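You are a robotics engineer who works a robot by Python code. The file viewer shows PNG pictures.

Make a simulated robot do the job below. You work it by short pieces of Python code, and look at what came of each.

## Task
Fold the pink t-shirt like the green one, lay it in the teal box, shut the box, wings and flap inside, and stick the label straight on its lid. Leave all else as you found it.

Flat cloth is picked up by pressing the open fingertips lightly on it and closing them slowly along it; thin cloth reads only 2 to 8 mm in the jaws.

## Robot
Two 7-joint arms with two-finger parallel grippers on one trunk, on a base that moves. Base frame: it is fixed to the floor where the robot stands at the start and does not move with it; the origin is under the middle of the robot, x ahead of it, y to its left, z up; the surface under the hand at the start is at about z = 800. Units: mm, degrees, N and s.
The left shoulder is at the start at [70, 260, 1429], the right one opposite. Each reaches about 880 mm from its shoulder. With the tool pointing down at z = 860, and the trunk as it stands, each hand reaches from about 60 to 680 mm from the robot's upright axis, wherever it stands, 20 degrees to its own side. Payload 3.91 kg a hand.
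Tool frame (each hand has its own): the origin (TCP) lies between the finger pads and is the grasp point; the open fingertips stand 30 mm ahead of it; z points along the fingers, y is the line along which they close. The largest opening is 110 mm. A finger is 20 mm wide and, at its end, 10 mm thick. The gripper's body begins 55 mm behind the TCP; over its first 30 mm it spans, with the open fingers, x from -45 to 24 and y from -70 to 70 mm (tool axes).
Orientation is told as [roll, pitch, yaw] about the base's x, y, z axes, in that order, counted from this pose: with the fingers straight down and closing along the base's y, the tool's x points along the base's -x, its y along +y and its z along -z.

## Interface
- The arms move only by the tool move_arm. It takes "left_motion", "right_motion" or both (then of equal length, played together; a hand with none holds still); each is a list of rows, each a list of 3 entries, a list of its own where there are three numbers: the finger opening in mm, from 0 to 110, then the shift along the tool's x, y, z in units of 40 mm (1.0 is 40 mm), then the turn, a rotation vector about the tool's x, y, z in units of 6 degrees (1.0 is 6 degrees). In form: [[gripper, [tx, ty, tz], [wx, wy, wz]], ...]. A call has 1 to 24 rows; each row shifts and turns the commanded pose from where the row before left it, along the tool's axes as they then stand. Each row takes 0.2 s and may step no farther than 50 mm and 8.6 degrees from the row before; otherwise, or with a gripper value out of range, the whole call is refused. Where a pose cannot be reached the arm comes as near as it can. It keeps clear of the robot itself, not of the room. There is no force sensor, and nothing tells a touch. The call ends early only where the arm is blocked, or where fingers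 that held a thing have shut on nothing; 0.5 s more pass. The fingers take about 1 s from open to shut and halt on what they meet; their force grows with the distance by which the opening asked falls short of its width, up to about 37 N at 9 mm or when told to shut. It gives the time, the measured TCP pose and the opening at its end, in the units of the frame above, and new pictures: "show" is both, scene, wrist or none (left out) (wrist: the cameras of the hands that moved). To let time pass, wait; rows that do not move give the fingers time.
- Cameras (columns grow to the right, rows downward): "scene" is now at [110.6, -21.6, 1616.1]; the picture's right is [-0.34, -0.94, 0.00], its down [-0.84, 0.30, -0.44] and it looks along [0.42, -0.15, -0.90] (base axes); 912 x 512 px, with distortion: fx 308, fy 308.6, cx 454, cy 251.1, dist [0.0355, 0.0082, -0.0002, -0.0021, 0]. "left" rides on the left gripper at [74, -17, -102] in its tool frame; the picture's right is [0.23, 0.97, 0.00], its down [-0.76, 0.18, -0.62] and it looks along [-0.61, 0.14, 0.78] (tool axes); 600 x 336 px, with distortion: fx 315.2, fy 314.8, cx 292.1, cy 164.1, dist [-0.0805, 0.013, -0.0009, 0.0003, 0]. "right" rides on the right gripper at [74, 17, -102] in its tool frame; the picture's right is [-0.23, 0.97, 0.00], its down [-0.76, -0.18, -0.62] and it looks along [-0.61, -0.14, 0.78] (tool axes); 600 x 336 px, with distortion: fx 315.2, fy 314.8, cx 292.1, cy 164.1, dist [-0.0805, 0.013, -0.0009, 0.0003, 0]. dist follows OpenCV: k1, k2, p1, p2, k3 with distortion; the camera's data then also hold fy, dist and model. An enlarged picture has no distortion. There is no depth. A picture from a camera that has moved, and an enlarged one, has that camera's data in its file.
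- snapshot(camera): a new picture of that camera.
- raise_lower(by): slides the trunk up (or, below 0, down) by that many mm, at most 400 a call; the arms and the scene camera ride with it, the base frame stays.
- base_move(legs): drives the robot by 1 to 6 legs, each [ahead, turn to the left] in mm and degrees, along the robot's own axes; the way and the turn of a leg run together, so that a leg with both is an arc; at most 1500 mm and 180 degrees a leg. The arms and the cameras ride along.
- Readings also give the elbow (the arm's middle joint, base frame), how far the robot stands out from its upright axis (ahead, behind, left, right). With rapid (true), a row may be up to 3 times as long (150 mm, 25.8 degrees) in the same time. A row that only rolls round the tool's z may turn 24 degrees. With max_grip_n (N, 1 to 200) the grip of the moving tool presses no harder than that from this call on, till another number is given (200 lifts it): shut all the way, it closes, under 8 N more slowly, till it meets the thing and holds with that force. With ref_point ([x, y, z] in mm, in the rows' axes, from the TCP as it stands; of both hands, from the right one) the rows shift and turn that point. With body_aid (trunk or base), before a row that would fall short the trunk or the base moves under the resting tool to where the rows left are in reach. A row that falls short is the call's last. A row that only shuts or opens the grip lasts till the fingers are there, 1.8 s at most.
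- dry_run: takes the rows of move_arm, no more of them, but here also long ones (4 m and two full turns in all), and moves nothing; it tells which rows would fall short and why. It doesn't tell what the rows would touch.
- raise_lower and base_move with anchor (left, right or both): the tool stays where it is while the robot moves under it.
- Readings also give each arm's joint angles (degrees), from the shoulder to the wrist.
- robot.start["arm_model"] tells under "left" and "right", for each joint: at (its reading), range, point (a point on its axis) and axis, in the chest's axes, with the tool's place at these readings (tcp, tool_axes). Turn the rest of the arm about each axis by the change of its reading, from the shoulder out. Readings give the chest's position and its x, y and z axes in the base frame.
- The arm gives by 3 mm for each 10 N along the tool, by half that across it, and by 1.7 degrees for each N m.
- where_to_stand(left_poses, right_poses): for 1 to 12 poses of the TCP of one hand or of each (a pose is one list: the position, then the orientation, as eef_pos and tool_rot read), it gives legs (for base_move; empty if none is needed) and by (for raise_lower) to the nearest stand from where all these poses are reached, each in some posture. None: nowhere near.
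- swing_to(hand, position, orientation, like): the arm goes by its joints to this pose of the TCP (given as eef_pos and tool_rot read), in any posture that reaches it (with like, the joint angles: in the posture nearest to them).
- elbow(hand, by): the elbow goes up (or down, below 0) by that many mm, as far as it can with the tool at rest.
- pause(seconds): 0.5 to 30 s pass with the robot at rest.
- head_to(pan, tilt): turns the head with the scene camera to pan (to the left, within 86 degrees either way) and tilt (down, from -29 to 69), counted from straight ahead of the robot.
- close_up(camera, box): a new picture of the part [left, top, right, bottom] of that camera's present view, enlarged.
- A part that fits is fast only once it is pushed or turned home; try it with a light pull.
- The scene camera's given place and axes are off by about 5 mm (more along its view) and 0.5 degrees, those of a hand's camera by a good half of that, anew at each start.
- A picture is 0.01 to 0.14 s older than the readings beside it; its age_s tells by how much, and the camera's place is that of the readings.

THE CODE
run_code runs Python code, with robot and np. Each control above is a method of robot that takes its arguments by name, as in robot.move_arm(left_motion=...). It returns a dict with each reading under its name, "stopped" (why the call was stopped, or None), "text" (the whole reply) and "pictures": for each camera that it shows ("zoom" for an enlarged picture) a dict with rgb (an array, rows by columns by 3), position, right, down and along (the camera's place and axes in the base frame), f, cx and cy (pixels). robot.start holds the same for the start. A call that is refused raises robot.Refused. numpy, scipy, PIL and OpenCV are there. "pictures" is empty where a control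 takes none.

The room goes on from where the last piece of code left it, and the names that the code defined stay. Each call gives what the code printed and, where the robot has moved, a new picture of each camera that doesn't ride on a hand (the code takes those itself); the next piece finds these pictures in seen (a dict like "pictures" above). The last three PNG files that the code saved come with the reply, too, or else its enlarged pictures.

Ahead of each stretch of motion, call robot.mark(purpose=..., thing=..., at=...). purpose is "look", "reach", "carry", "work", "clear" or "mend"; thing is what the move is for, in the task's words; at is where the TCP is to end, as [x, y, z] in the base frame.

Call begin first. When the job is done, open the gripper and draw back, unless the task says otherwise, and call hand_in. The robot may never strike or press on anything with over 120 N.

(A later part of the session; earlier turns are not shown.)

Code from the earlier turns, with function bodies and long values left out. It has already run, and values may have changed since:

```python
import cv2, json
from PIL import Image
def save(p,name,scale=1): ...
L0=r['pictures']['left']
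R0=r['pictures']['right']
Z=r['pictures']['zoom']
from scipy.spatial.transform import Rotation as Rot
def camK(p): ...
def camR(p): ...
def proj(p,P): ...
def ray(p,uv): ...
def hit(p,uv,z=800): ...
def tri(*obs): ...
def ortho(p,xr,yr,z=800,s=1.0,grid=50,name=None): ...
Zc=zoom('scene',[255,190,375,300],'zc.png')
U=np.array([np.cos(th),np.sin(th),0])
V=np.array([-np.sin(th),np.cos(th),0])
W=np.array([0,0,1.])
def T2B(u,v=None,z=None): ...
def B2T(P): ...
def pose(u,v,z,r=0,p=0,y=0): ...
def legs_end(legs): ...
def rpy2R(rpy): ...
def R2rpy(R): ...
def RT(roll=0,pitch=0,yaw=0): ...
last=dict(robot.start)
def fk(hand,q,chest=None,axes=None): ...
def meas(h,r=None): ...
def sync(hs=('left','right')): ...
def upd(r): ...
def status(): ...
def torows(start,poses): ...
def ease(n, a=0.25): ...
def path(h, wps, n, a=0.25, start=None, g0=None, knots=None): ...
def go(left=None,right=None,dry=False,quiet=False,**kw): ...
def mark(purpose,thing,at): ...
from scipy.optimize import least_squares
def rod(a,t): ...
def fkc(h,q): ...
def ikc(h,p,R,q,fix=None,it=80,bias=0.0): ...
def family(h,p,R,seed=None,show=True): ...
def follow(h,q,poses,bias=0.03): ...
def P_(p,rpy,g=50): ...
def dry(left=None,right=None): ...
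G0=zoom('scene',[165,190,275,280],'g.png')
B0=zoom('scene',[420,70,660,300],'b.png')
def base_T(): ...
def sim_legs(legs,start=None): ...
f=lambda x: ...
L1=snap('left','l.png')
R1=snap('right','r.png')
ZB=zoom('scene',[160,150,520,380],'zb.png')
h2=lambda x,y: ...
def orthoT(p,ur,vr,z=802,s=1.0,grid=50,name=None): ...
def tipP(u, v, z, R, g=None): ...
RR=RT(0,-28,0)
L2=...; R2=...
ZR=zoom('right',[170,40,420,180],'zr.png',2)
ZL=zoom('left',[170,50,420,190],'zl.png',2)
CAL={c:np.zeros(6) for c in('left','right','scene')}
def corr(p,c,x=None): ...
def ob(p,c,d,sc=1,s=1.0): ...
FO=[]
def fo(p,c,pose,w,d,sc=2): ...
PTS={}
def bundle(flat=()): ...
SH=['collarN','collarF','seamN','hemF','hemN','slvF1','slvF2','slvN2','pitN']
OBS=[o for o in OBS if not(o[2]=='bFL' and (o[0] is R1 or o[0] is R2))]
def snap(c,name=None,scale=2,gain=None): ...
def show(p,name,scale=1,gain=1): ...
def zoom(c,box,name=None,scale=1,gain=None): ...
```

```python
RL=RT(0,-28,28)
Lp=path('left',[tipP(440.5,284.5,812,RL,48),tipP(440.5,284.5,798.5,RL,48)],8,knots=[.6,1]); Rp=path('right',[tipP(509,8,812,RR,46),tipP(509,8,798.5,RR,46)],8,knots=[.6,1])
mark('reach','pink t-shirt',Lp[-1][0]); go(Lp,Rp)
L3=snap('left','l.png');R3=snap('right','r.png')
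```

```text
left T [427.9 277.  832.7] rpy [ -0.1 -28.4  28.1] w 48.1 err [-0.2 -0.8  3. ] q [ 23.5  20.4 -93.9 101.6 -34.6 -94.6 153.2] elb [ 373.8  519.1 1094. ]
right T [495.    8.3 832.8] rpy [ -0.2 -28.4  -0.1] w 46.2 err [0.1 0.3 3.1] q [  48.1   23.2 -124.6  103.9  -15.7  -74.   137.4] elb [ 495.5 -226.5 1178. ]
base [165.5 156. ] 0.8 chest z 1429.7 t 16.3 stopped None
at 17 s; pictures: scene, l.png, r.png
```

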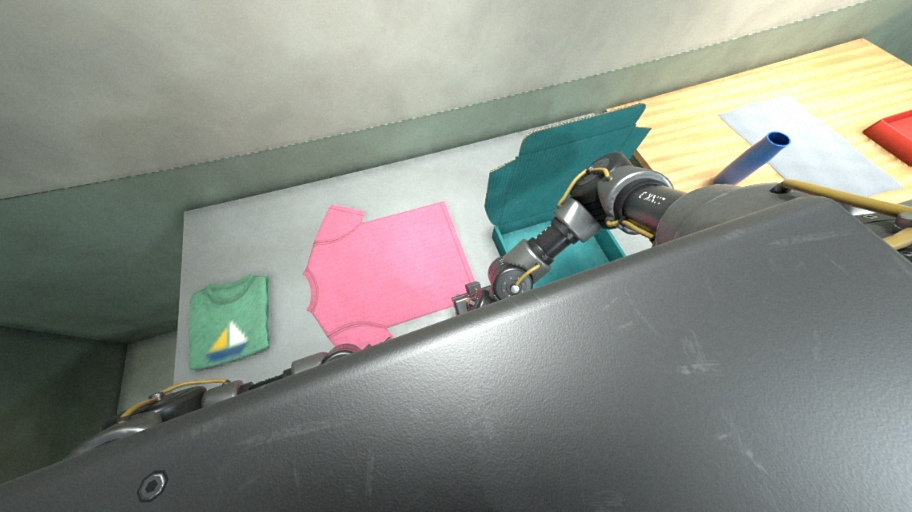

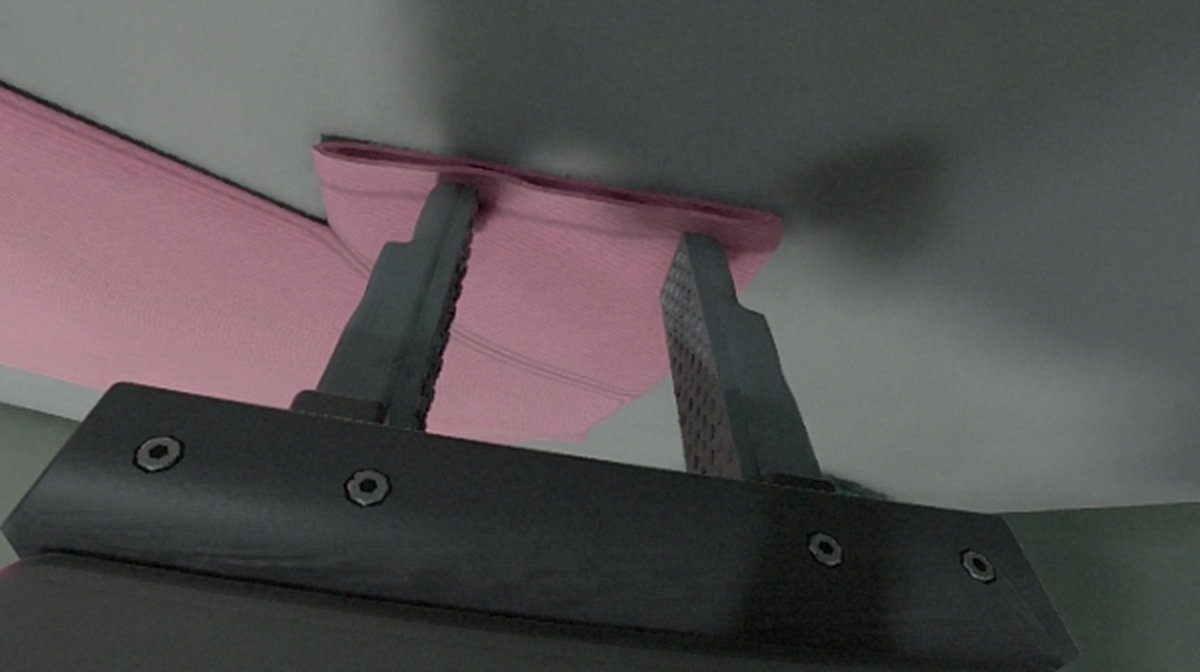

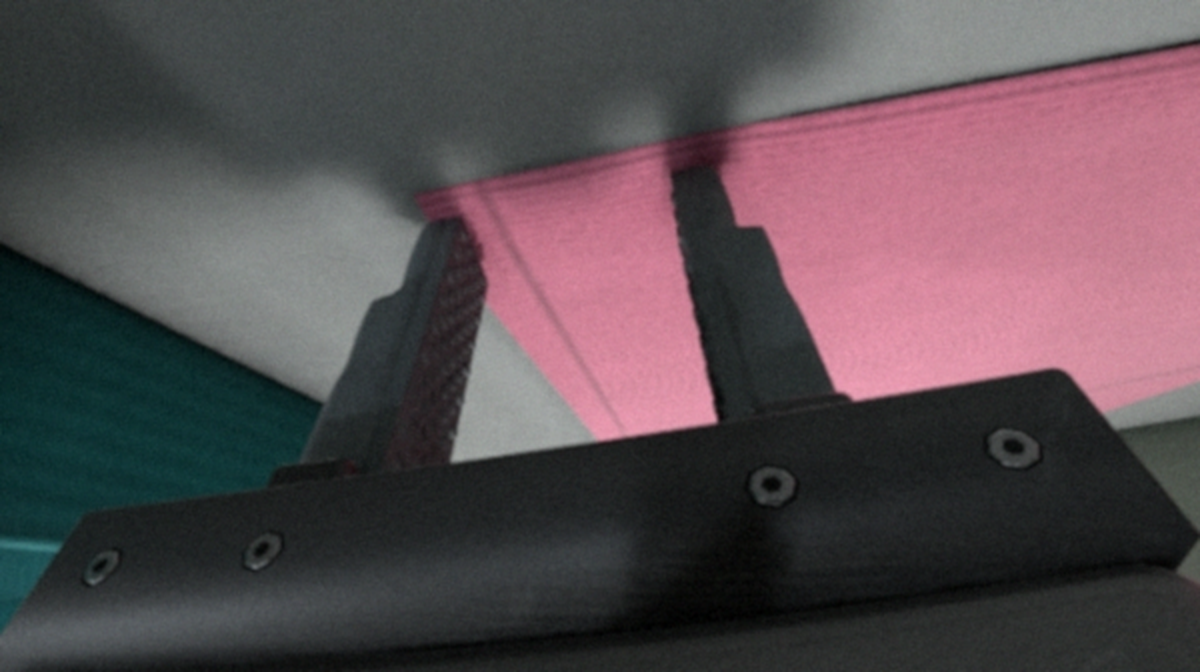

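```python
Lp=path('left',[tipP(443,279,799.3,RL,0)],10,a=0); Rp=path('right',[tipP(509,26,799.3,RR,0)],10,a=0)
mark('work','pink t-shirt',Lp[-1][0]); go(Lp+[Lp[-1]]*2,Rp+[Rp[-1]]*2)
L3=snap('left','l.png');R3=snap('right','r.png')
```

```text
left T [429.8 272.4 832.8] rpy [ -0.1 -28.4  28.4] w 3.7 err [-0.7  0.   2.3] q [ 23.1  19.7 -93.1 101.  -34.3 -94.9 152.4] elb [ 372.4  515.8 1092. ]
right T [494.4  25.7 833. ] rpy [  0.1 -28.1  -0.1] w 3.0 err [-0.5 -0.3  2.5] q [  45.5   22.4 -119.7  102.9  -18.6  -74.7  136.1] elb [ 486.3 -221.2 1166. ]
base [165.5 156. ] 0.8 chest z 1429.6 t 19.0 stopped None
at 19 s; pictures: scene, l.png, r.png
```

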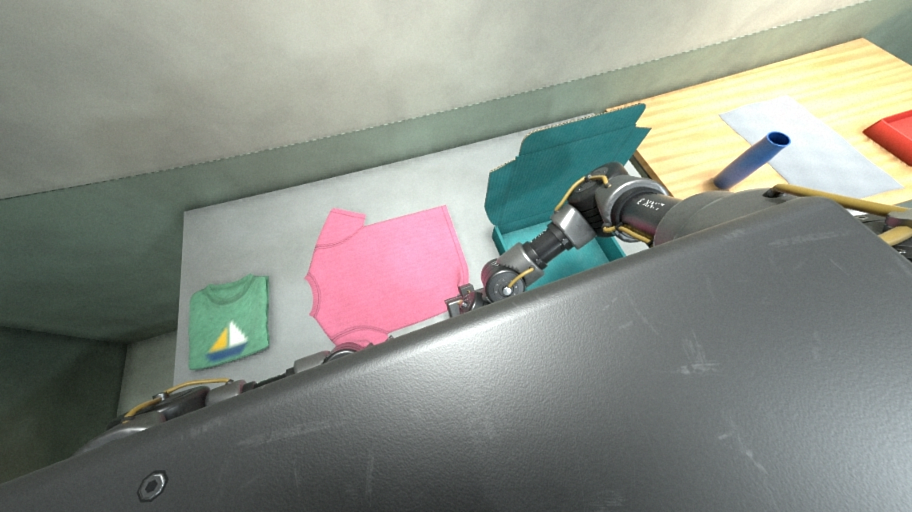

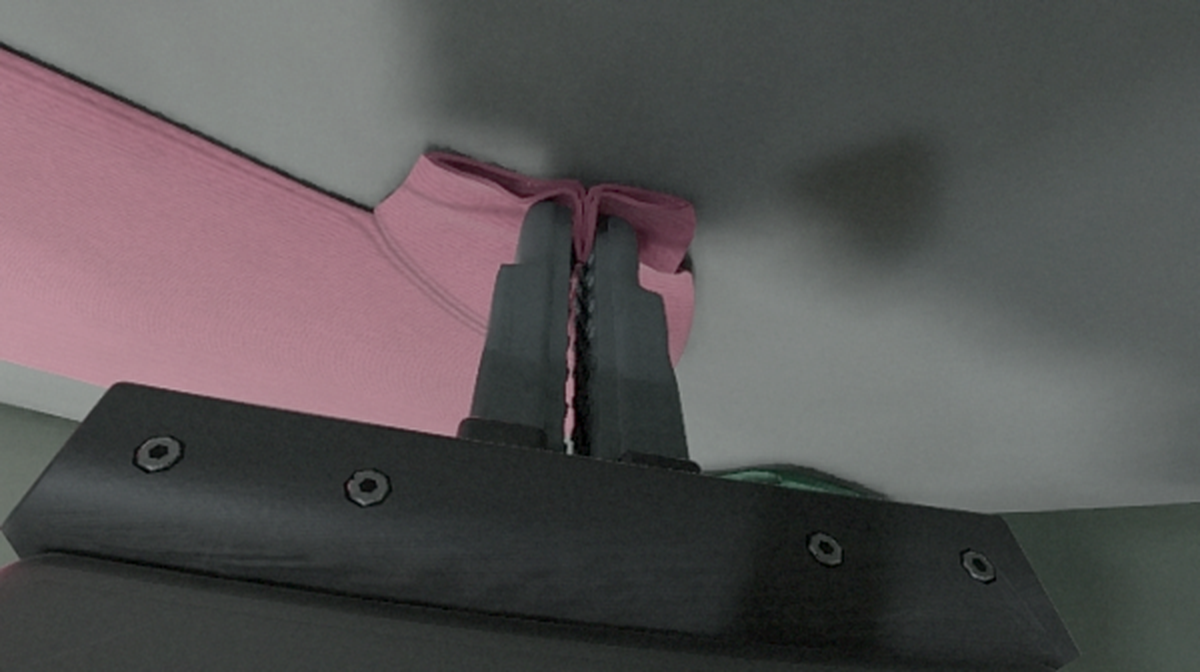

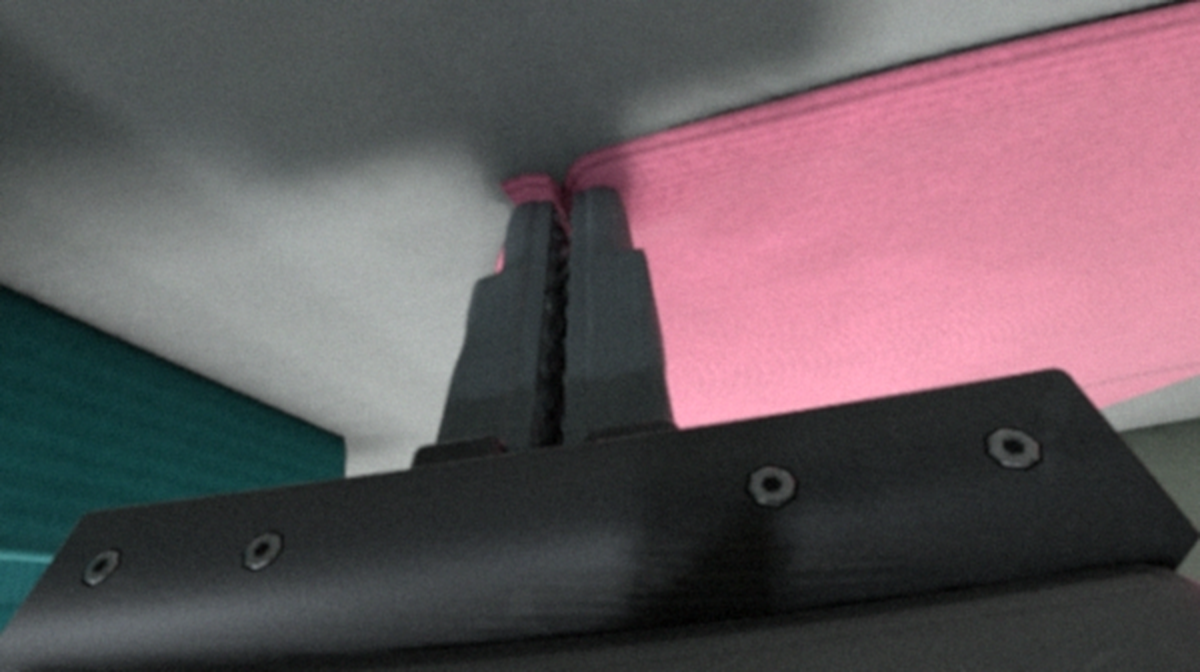

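```python
ZC=zoom('scene',[250,170,520,370])
orthoT(ZC,(440,960),(-80,480),803,1.6,20,'o.png');
```

```text
at 19 s; pictures: o.png
```

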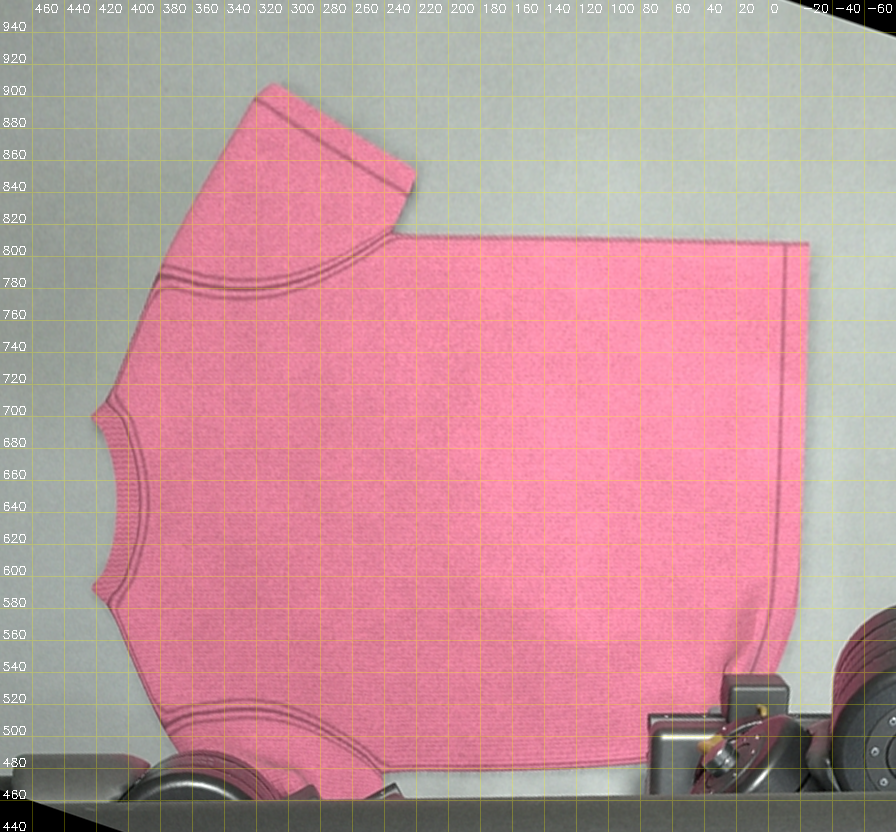

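```python
def arc(u0,u1,v0,v1,z0,z1,hh,r0,r1,n,g=0,a=0.2,smax=1.0):
    out=[]
    for s in ease(n,a)*smax:
        c=(1-np.cos(np.pi*s))/2; c=0.8*c+0.2*s
        R=RT(*(np.array(r0)+(np.array(r1)-np.array(r0))*s))
        out.append(tipP(u0+(u1-u0)*c,v0+(v1-v0)*c,z0+(z1-z0)*s+hh*np.sin(np.pi*s),R,g))
    return out
for pl,pr in((25,35),(18,30),(10,20)):
    Lp=arc(443,655,279,277,801,822,88,(0,-28,28),(0,pl,-15),20); Rp=arc(509,588,26,28,801,820,34,(0,-28,0),(0,pr,0),20)
    d=go(Lp,Rp,dry=True)
    if 'every row' in d['text']: break
print(pl,pr)
```

```text
DRY {'left': (np.float64(19.7), np.float64(4.0)), 'right': (np.float64(8.9), np.float64(3.7))} left hand would fall short: row 14, 15, 16, 17, 18, 19, 20 (row 14: the arm would meet the robot's body; short by 14.0 mm and 3.0 degrees; another posture of the arm reaches the last pose; with body_aid the robot looks for a place from which the rows are in reach)
DRY {'left': (np.float64(19.5), np.float64(3.7)), 'right': (np.float64(8.6), np.float64(3.4))} every row is in reach
18 30
at 19 s; pictures: scene
```

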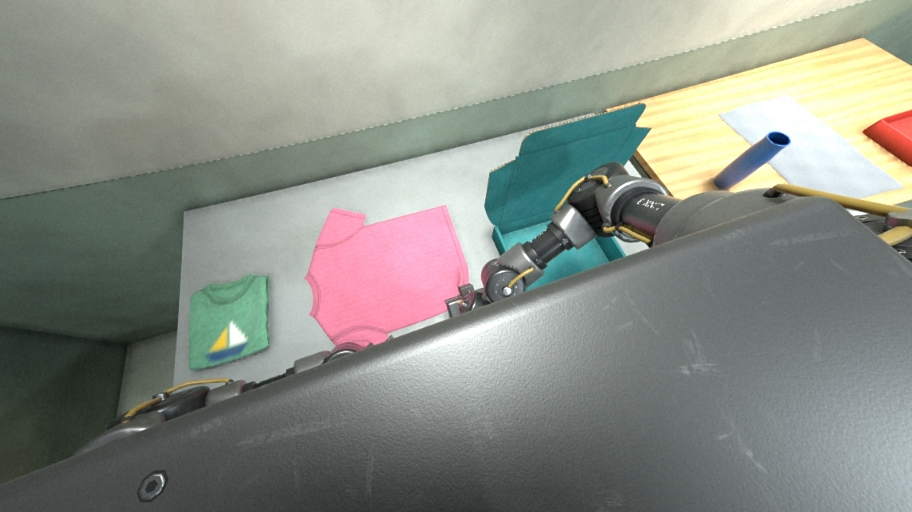

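```python
B1=zoom('scene',[470,90,670,250],'b.png')
B0c=corr(B0,'scene')
for n,uv in dict(wingL=(262,129),rootL=(318,101),rootR=(590,76),wingR=(629,92),flapL=(340,48),flapR=(597,25)).items():
    d=ray(B0c,uv);o=B0c['position']
    for al in(15,25):
        nrm=U*np.cos(np.radians(al))-W*np.sin(np.radians(al)); t=((T2B(654,0,862)-o)@nrm)/(d@nrm); print(n,al,B2T(o+t*d),end='; ')
    print()
```

```text
wingL 15 [ 707.   -87.2 1059.9]; wingL 25 [ 734.4  -91.2 1034.5]; 
rootL 15 [ 713.5 -148.7 1084. ]; rootL 25 [ 744.7 -156.5 1056.6]; 
rootR 15 [ 712.8 -454.  1081.5]; rootR 25 [ 743.7 -477.2 1054.3]; 
wingR 15 [ 706.8 -507.9 1059.1]; wingR 25 [ 734.1 -531.1 1033.8]; 
flapL 15 [ 727.1 -170.1 1134.9]; flapL 25 [ 766.9 -181.1 1104.1]; 
flapR 15 [ 726.7 -443.6 1133.5]; flapR 25 [ 766.3 -472.1 1102.8];
at 19 s; pictures: b.png
```

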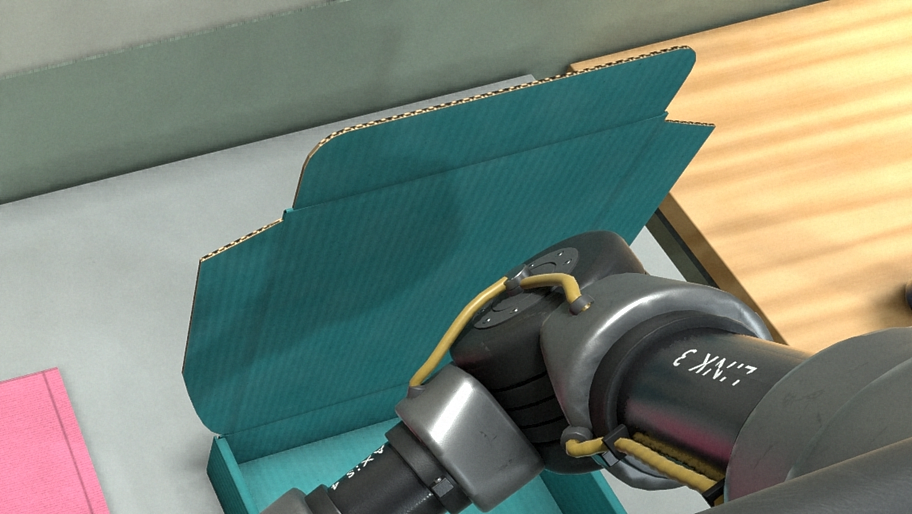

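```python
for n,a,b in [('wingL',(262,129),(201,259)),('rootL',(318,101),(286,210)),('rootR',(590,76),(666,113)),('wingR',(629,92),(715,125)),('hingeL',(294,273),(214,438)),('wingL2',(262,216),(183,373))]:
    X,e=tri((B0c,a),(B1,b)); print(n,B2T(X),e)
def base_frame():
    return np.array(last['chest position']),np.array(last['chest axes'])
def toC(p,R):
    c,A=base_frame(); return A@(p-c),A@R
def armpts(h,poses,q=None,bias=0.02):
    q=np.array(last[h+'_joint angles']) if q is None else q; c,A=base_frame(); out=[]
    for P in poses:
        p,R=toC(P[0],P[1]); q,e=ikc(h,p,R,q,bias=bias); out.append((q,e,B2T(fkc(h,q)[0]@A+c)))
    return out
for q,e,pts in armpts('right',Rp)[::4]+armpts('right',Rp)[-1:]: print(np.round(q),round(e,1),pts[3],pts[4],pts[5])
```

```text
wingL [ 656.2  -79.8 1107.1] [0.2, 0.2]
rootL [ 655.6 -134.3 1134.1] [0.5, 0.5]
rootR [ 650.9 -407.3 1135.7] [0.3, 0.3]
wingR [ 647.  -457.  1114.3] [0.2, 0.2]
hingeL [ 657.4 -122.5  858.4] [1.2, 1.2]
wingL2 [654.8 -79.7 980.4] [0.2, 0.2]
[  43.   24. -115.  103.  -20.  -74.  133.] 0.0 [ 475.9 -229.6 1161.4] [ 444.8  -28.6 1045.4] [ 409.1   26.  1003.5]
[ 21.  24. -64. 102. -64. -74. 129.] 0.0 [ 379.  -231.6 1100.7] [ 497.6  -31.5 1073.9] [ 458.5   26.3 1040. ]
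[ 40.  20. -76.  93. -83. -48. 154.] 0.0 [ 479.2 -205.7 1154.5] [ 582.4    1.1 1116.6] [ 532.6   26.9 1063.1]
[ 49.  16. -81.  75. -82. -27. 146.] 0.0 [ 524.2 -175.9 1190.8] [ 652.4    7.8 1122.6] [ 610.2   27.5 1060.6]
[ 55.   5. -90.  43. -82.  -6. 129.] 0.0 [ 549.9 -100.9 1213.8] [ 713.9   21.5 1099.9] [ 677.    27.9 1032. ]
[  58.   -8. -118.   20.  -77.   26.  122.] 0.0 [ 544.3  -22.6 1221.8] [ 717.2   56.5 1085. ] [ 697.9   28.  1015.5]
at 19 s; pictures: none, as the robot has not moved
```

```python
def lidclear(pts):
    segs=[(pts[1],pts[3],65),(pts[3],pts[3]+(pts[4]-pts[3])*.3,60),(pts[3],pts[4],45),(pts[4],pts[5],52),(pts[5],pts[5]+(pts[7]-pts[5])*.45,48)]
    best=1e9
    for a,b,r in segs:
        for s in np.linspace(0,1,8):
            x=a+(b-a)*s
            for (v0,v1,z1) in((-458,-79,1112),(-410,-130,1197)):
                c=np.array([654,np.clip(x[1],v0,v1),np.clip(x[2],800,z1)]); best=min(best,np.linalg.norm(x-c)-r)
    return round(best)
Lp=arc(443,655,279,277,801,822,88,(0,-28,28),(0,18,-15),20); Rp=arc(509,588,26,28,801,822,34,(0,-28,0),(0,5,0),20)
print([lidclear(p) for q,e,p in armpts('right',Rp)])
d=go(Lp,Rp,dry=True)
if 'every row' in d['text']:
    mark('work','pink t-shirt',Lp[-1][0]); go(Lp,Rp)
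    L3=snap('left','l.png');R3=snap('right','r.png')
    ZC=zoom('scene',[270,180,520,370],'z.png')
```

```text
[111, 122, 140, 147, 136, 123, 110, 95, 87, 90, 87, 84, 78, 72, 65, 58, 51, 47, 45, 44]
DRY {'left': (np.float64(19.5), np.float64(3.7)), 'right': (np.float64(8.2), np.float64(1.9))} every row is in reach
left T [664.  274.4 853.5] rpy [  0.1  17.9 -15. ] w 3.7 err [ 0.  -0.2 -0.1] q [ 28.9  -8.8 -11.3  50.  -18.4 -98.3  17.2] elb [ 438.7  353.7 1117. ]
right T [590.8  28.4 853.2] rpy [-0.1  4.9  0.1] w 3.0 err [0.2 0.4 0.4] q [ 48.   16.3 -82.5  74.4 -75.1 -32.8 142. ] elb [ 519.4 -177.8 1182.9]
base [165.5 156. ] 0.8 chest z 1428.9 t 24.1 stopped None
at 25 s; pictures: scene, l.png, r.png, z.png
```

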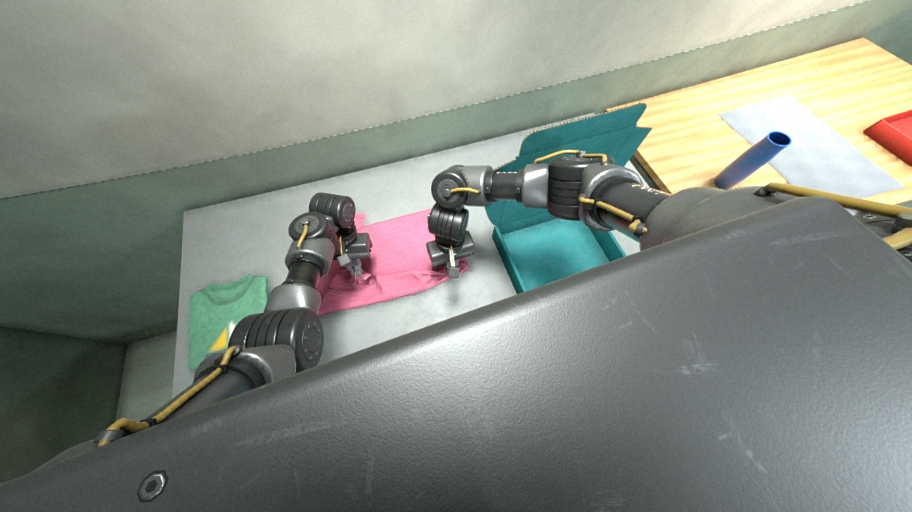

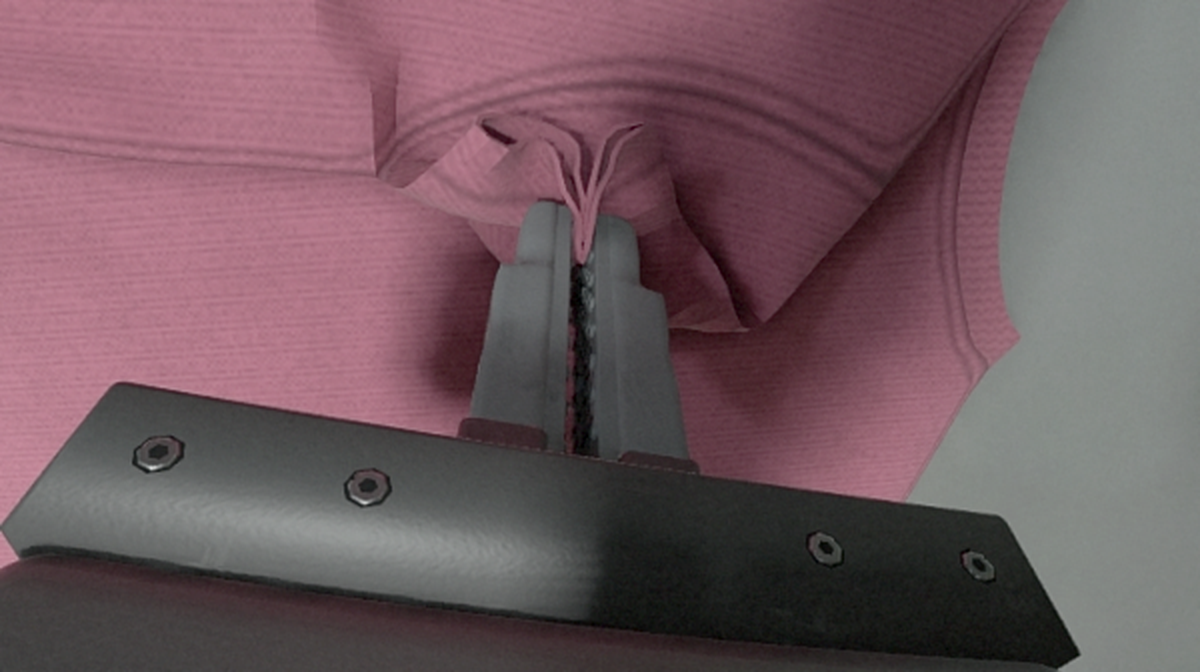

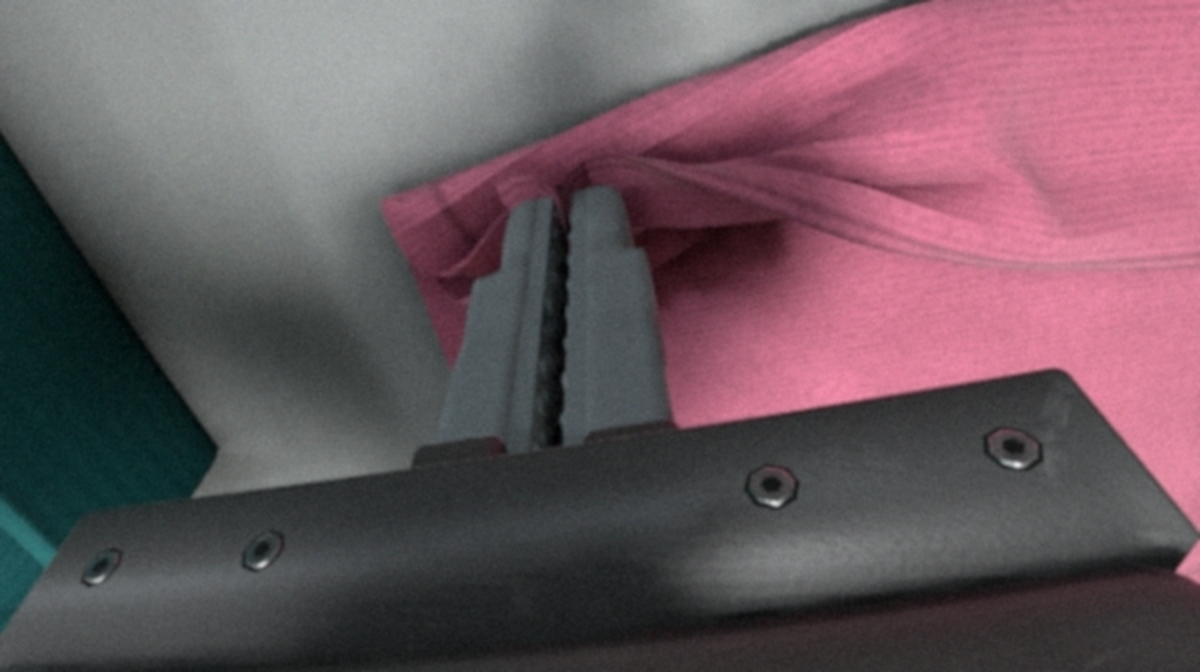

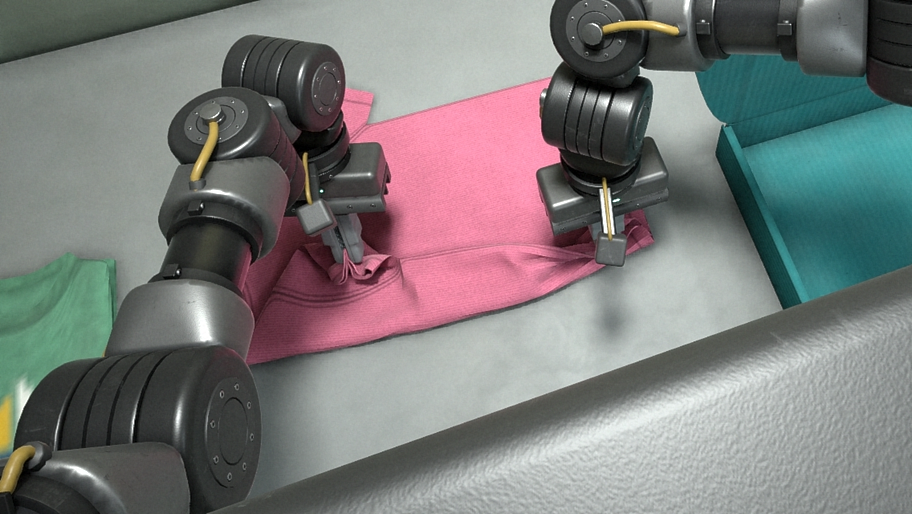

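```python
orthoT(ZC,(480,920),(-80,480),806,2,20,'o.png');
Image.fromarray(np.hstack([orthoT(L3,(540,780),(180,460),806,2.4,20),orthoT(R3,(500,740),(-80,180),806,2.4,20)])).save('o2.png')
```

```text
at 25 s; pictures: o.png, o2.png
```

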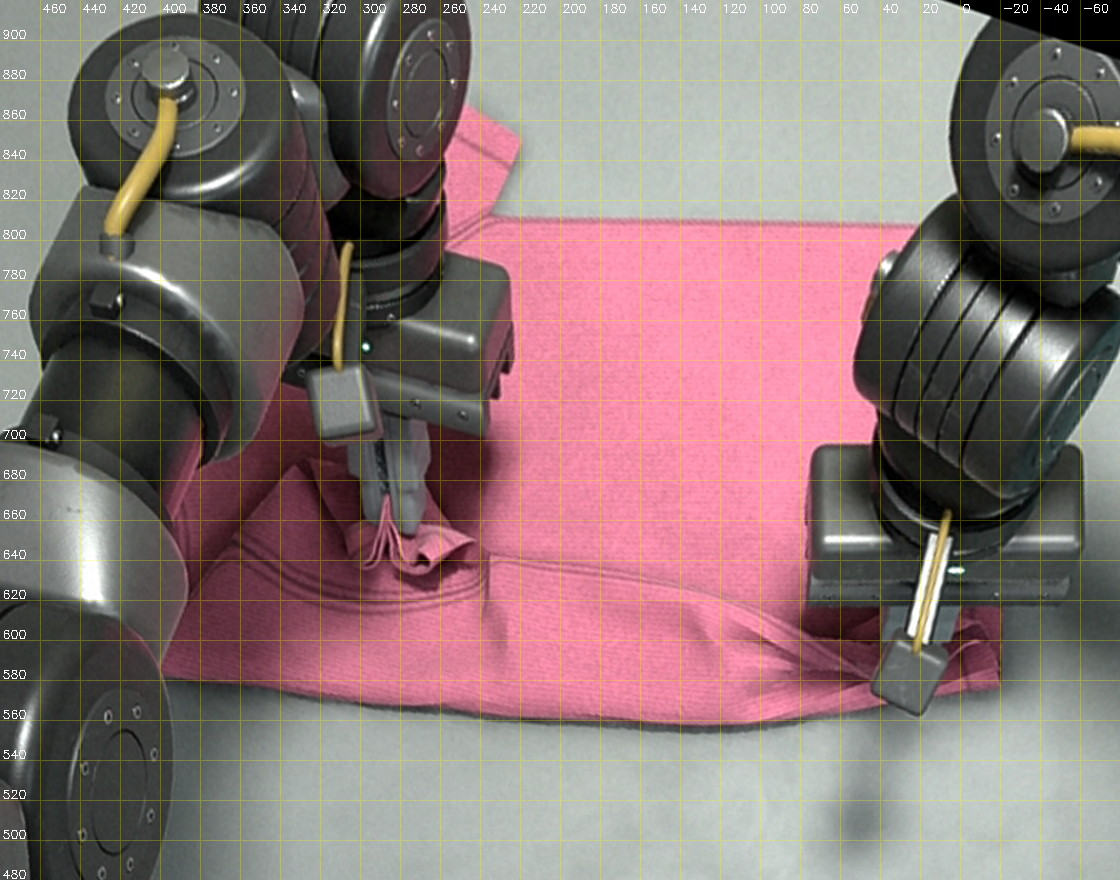

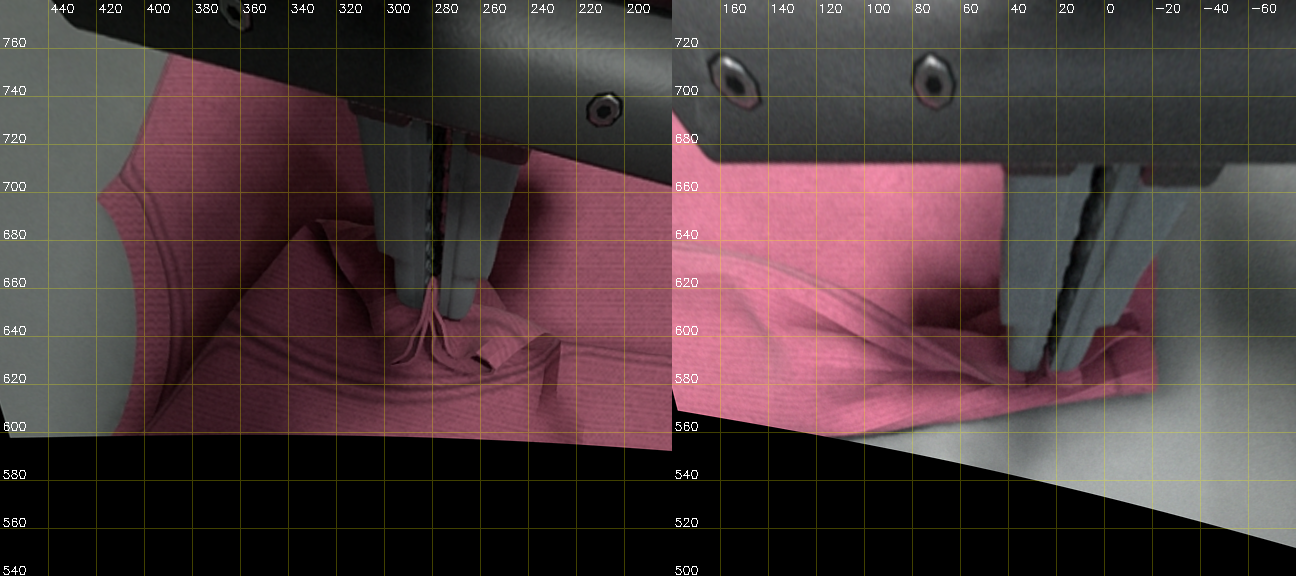

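```python
Lp=arc(655,438,277,279,822,803,85,(0,18,-15),(0,-12,28),18); Rp=arc(588,501,28,26,822,803,34,(0,5,0),(0,-12,0),18)
RL=RT(0,-12,28);RR=RT(0,-12,0)
Lp+=path('left',[tipP(436,284,801,RL,46)],6,a=0,start=Lp[-1][:2],g0=0); Rp+=path('right',[tipP(501,8,801,RR,44)],6,a=0,start=Rp[-1][:2],g0=0)
d=go(Lp,Rp,dry=True)
if 'every row' in d['text']:
    mark('mend','pink t-shirt',Lp[-1][0]); go(Lp,Rp)
    L3=snap('left','l.png');R3=snap('right','r.png')
    ZC=zoom('scene',[270,180,520,370]); orthoT(ZC,(440,940),(-80,480),803,1.6,20,'o.png');
```

```text
DRY {'left': (np.float64(21.7), np.float64(3.4)), 'right': (np.float64(9.1), np.float64(1.1))} left hand would fall short: row 4, 5, 6, 7, 8 (row 4: the arm would meet the robot's body; short by 4.0 mm and 1.0 degrees; another posture of the arm reaches the last pose; with body_aid the robot looks for a place from which the rows are in reach)
at 25 s; pictures: scene
```

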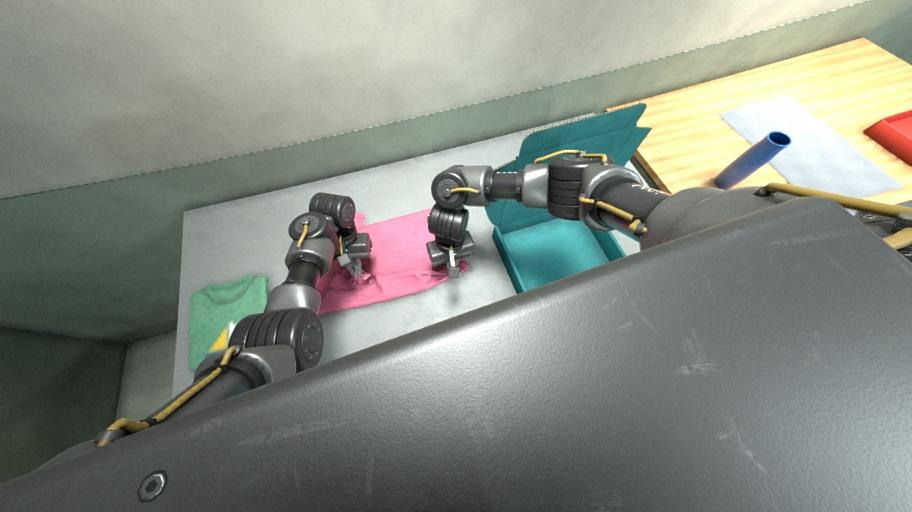

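```python
Lp=arc(655,440,277,279,822,803,85,(0,18,-15),(0,-28,28),18); Rp=arc(588,503,28,26,822,803,34,(0,5,0),(0,-20,0),18)
RL=RT(0,-28,28);RR=RT(0,-20,0)
Lp+=path('left',[tipP(437,284,801,RL,46)],6,a=0,start=Lp[-1][:2],g0=0); Rp+=path('right',[tipP(502,8,801,RR,44)],6,a=0,start=Rp[-1][:2],g0=0)
d=go(Lp,Rp,dry=True)
if 'every row' in d['text']:
    mark('mend','pink t-shirt',Lp[-1][0]); go(Lp,Rp)
    L3=snap('left','l.png');R3=snap('right','r.png')
    ZC=zoom('scene',[270,180,520,370]); orthoT(ZC,(440,940),(-80,480),803,1.6,20,'o.png');
```

```text
DRY {'left': (np.float64(21.9), np.float64(4.1)), 'right': (np.float64(9.2), np.float64(1.6))} every row is in reach
left T [424.4 275.9 833.5] rpy [  0.1 -28.2  28. ] w 46.2 err [-0.1 -1.5  1.3] q [  25.6   20.9 -100.5  102.8  -17.4  -94.8  142.1] elb [ 381.   523.6 1099. ]
right T [491.3   8.5 833.5] rpy [  0.  -19.9  -0. ] w 43.7 err [-0.4  0.5  0.9] q [  41.6   26.7 -105.8  103.3  -39.8  -67.7  142.9] elb [ 467.7 -245.4 1161. ]
base [165.5 156. ] 0.8 chest z 1429.6 t 29.8 stopped None
at 30 s; pictures: scene, l.png, r.png, o.png
```

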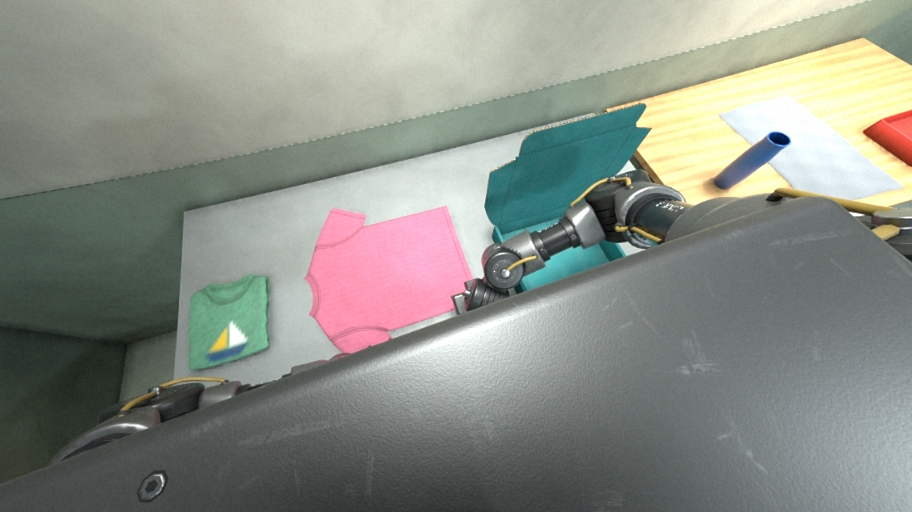

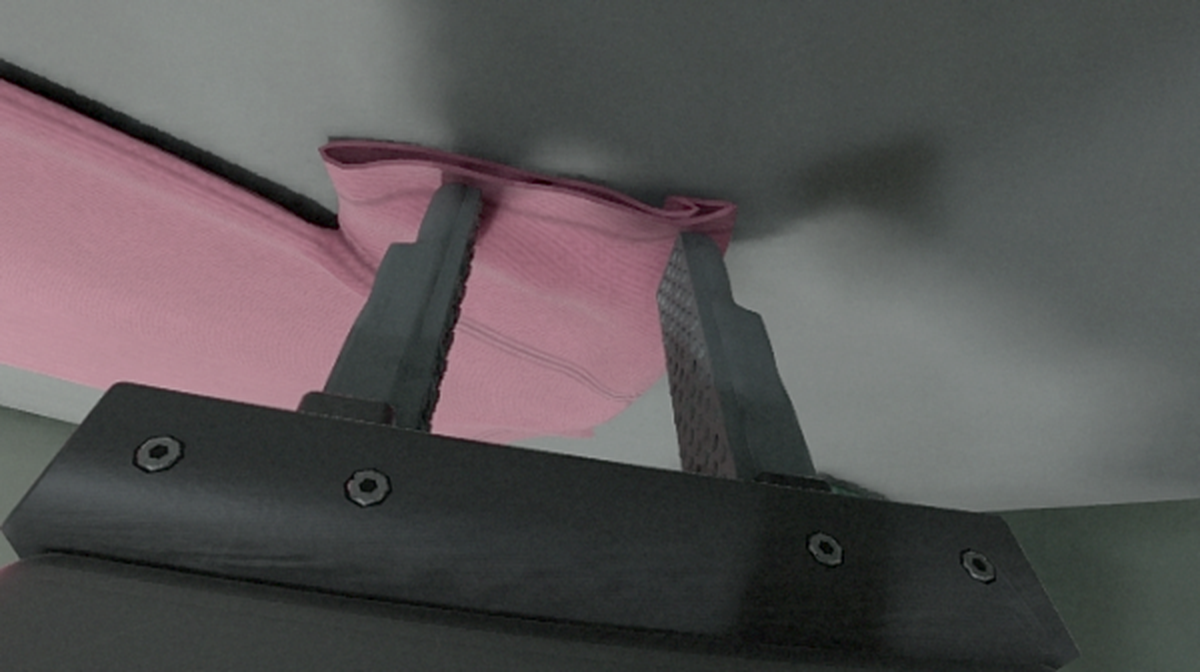

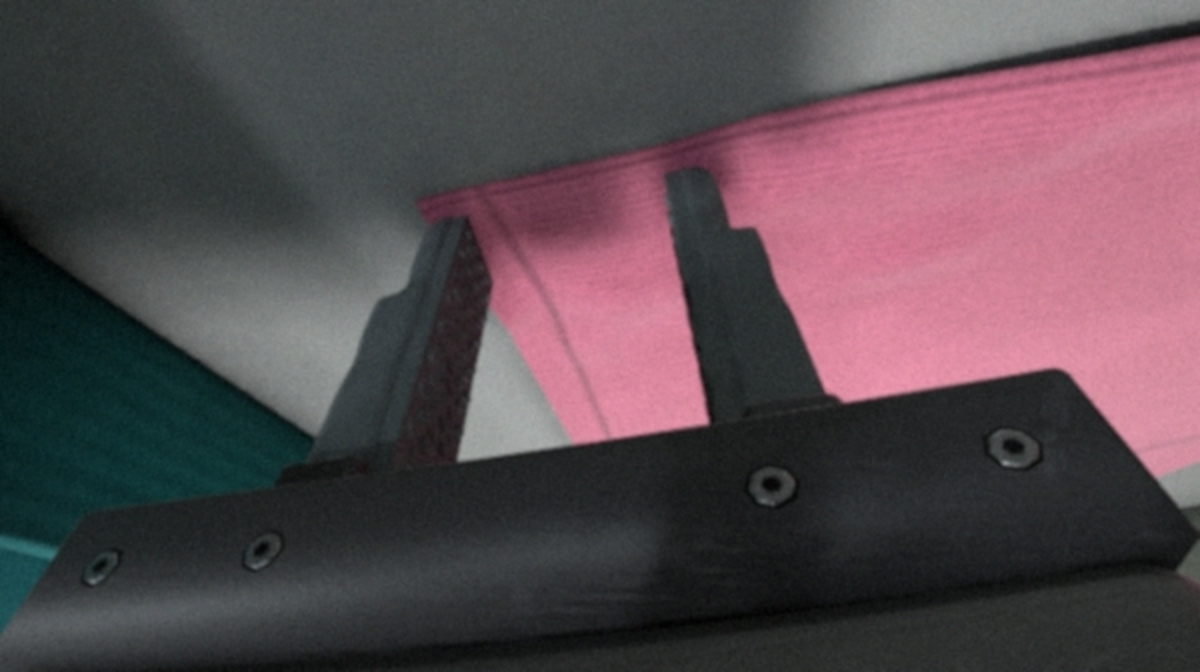

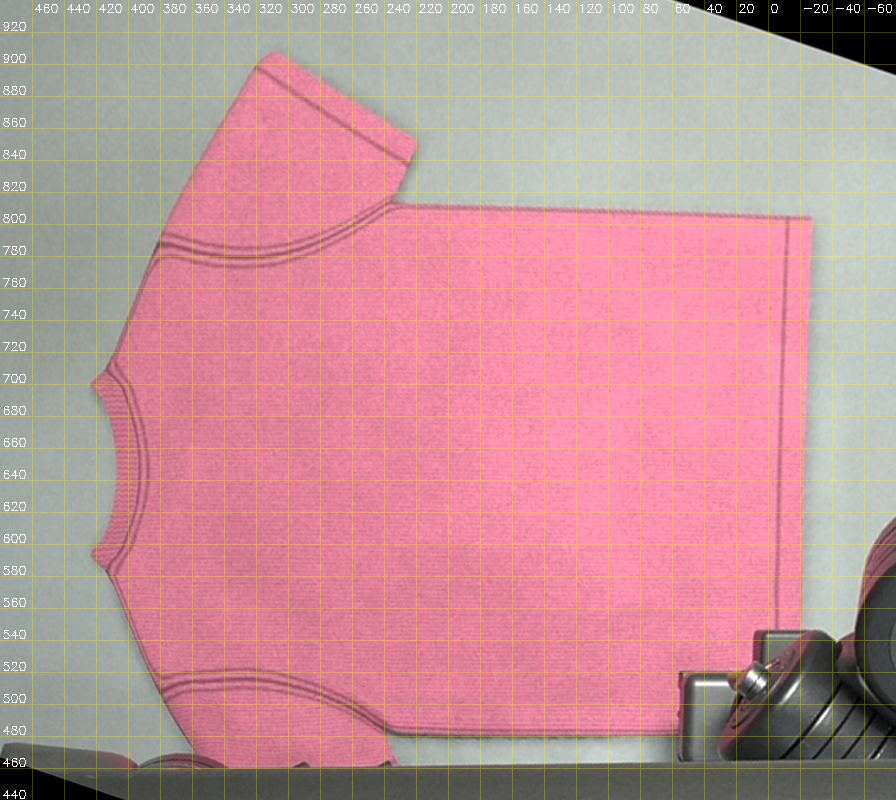

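```python
def RW(yaw,tu=0,tv=0): return Rot.from_rotvec(V*np.radians(tu)).as_matrix()@Rot.from_rotvec(-U*np.radians(tv)).as_matrix()@RT(0,0,yaw)
def tipP(u,v,z,R,g=None):
    low=10*abs(R[2,0])+((g or 0)/2+6)*abs(R[2,1])
    return (T2B(u,v,z+low)-30*R[:,2],R,g)
def arc(u0,u1,v0,v1,z0,z1,hh,r0,r1,n,g=0,a=0.2,smax=1.0):
    out=[]
    for s in ease(n,a)*smax:
        c=(1-np.cos(np.pi*s))/2; c=0.8*c+0.2*s
        R=RW(*(np.array(r0)+(np.array(r1)-np.array(r0))*s))
        out.append(tipP(u0+(u1-u0)*c,v0+(v1-v0)*c,z0+(z1-z0)*s+hh*np.sin(np.pi*s),R,g))
    return out
def turnpath(h,a,b,n):
    return path(h,[a,b],n,knots=[.25,1])
for tvl,tvr,tul,tur in((0,0,15,10),(15,0,15,10),(15,-10,10,10),(25,-10,10,0)):
    Lp=path('left',[tipP(437,284,825,RT(0,-26,22),46),tipP(432,298,828,RW(-90,0,tvl),28)],20,knots=[.15,1],a=.15)
    Rp=path('right',[tipP(502,8,825,RT(0,-18,4),44),tipP(502,0,828,RW(90,0,tvr),26)],20,knots=[.15,1],a=.15)
    La=[tipP(432,298,800,RW(-90,0,tvl),28)]+arc(446,668,298,298,801,815,95,(-90,0,tvl),(-90,tul,0),12)+[tipP(715,298,815,RW(-90,tul,0),20)]
    Ra=[tipP(502,0,800,RW(90,0,tvr),26)]+arc(515,592,0,0,801,815,34,(90,0,tvr),(90,tur,10),12)+[tipP(635,0,815,RW(90,tur,10),20)]
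    print(tvl,tvr,tul,tur); go(Lp,Rp,dry=True); dry(Lp[3::4]+La,Rp[3::4]+Ra); print([lidclear(p) for q,e,p in armpts('right',Rp[3::4]+Ra)])
```

```text
0 0 15 10
DRY {'left': (np.float64(10.0), np.float64(7.5)), 'right': (np.float64(9.9), np.float64(5.8))} every row is in reach
left hand would fall short: row 19 (row 19: joint 3 at its end (1 is at the shoulder); short by 22.0 mm and 0.0 degrees; another posture of the arm reaches the last pose; with body_aid the robot looks for a place from which the rows are in reach)
[124, 102, 82, 65, 54, 62, 56, 51, 44, 37, 29, 22, 17, 14, 13, 16, 19, 21, 27]
15 0 15 10
DRY {'left': (np.float64(9.9), np.float64(7.4)), 'right': (np.float64(9.9), np.float64(5.8))} every row is in reach
left hand would fall short: row 19 (row 19: joint 3 at its end (1 is at the shoulder); short by 23.0 mm and 0.0 degrees; another posture of the arm reaches the last pose; with body_aid the robot looks for a place from which the rows are in reach)
[124, 102, 82, 65, 54, 62, 56, 51, 44, 37, 29, 22, 17, 14, 13, 16, 19, 21, 27]
15 -10 10 10
DRY {'left': (np.float64(9.9), np.float64(7.4)), 'right': (np.float64(9.9), np.float64(5.7))} every row is in reach
every row is in reach
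[125, 104, 89, 76, 64, 66, 52, 47, 40, 34, 32, 26, 19, 13, 10, 13, 18, 21, 27]
25 -10 10 0
DRY {'left': (np.float64(9.9), np.float64(7.4)), 'right': (np.float64(9.9), np.float64(5.7))} every row is in reach
every row is in reach
[125, 104, 89, 76, 64, 66, 54, 50, 46, 42, 41, 35, 28, 23, 20, 20, 23, 25, 17]
at 30 s; pictures: scene
```

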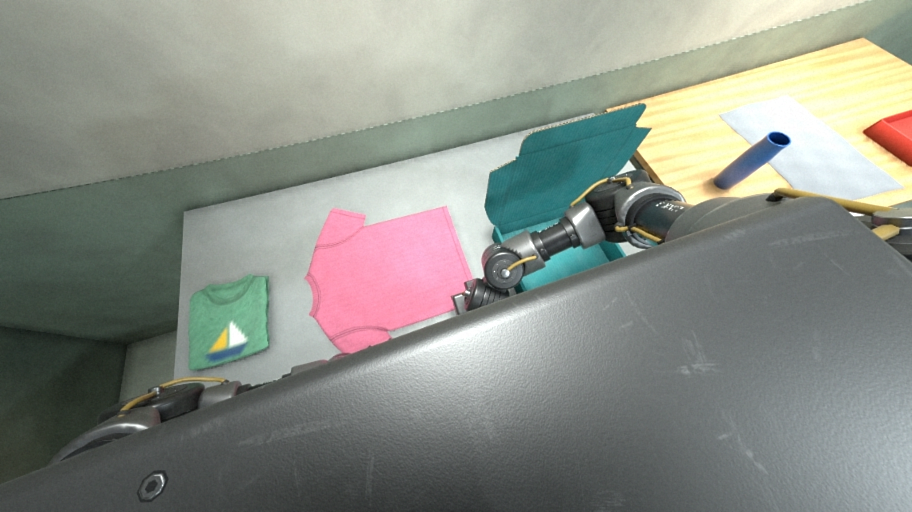

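```python
Lp=path('left',[tipP(437,284,825,RT(0,-26,22),46),tipP(432,298,828,RW(-90,0,0),28)],20,knots=[.15,1],a=.15)
Rp=path('right',[tipP(502,8,825,RT(0,-18,4),44),tipP(502,8,828,RW(90,0,0),26)],20,knots=[.15,1],a=.15)
mark('mend','pink t-shirt',Lp[-1][0]); go(Lp,Rp)
L3=snap('left','l.png');R3=snap('right','r.png')
Image.fromarray(np.hstack([orthoT(L3,(380,640),(180,440),803,2.5,20),orthoT(R3,(420,680),(-100,160),803,2.5,20)])).save('o.png')
```

```text
left T [431.8 297.9 857.3] rpy [  0.   0. -90.] w 28.1 err [-0.2 -0.1 -0.7] q [ 36.3  23.1 -87.9 105.  -81.3 -52.4  75.9] elb [ 443.6  537.3 1140. ]
right T [501.7   8.  857.5] rpy [ 0.2 -0.3 90. ] w 28.1 err [-0.3  0.  -0.5] q [  60.5   19.3 -118.4  100.3  -55.7  -33.6   78.5] elb [ 552.4 -199.8 1237. ]
base [165.5 156. ] 0.8 chest z 1430.0 t 34.3 stopped None
at 34 s; pictures: scene, l.png, r.png, o.png
```

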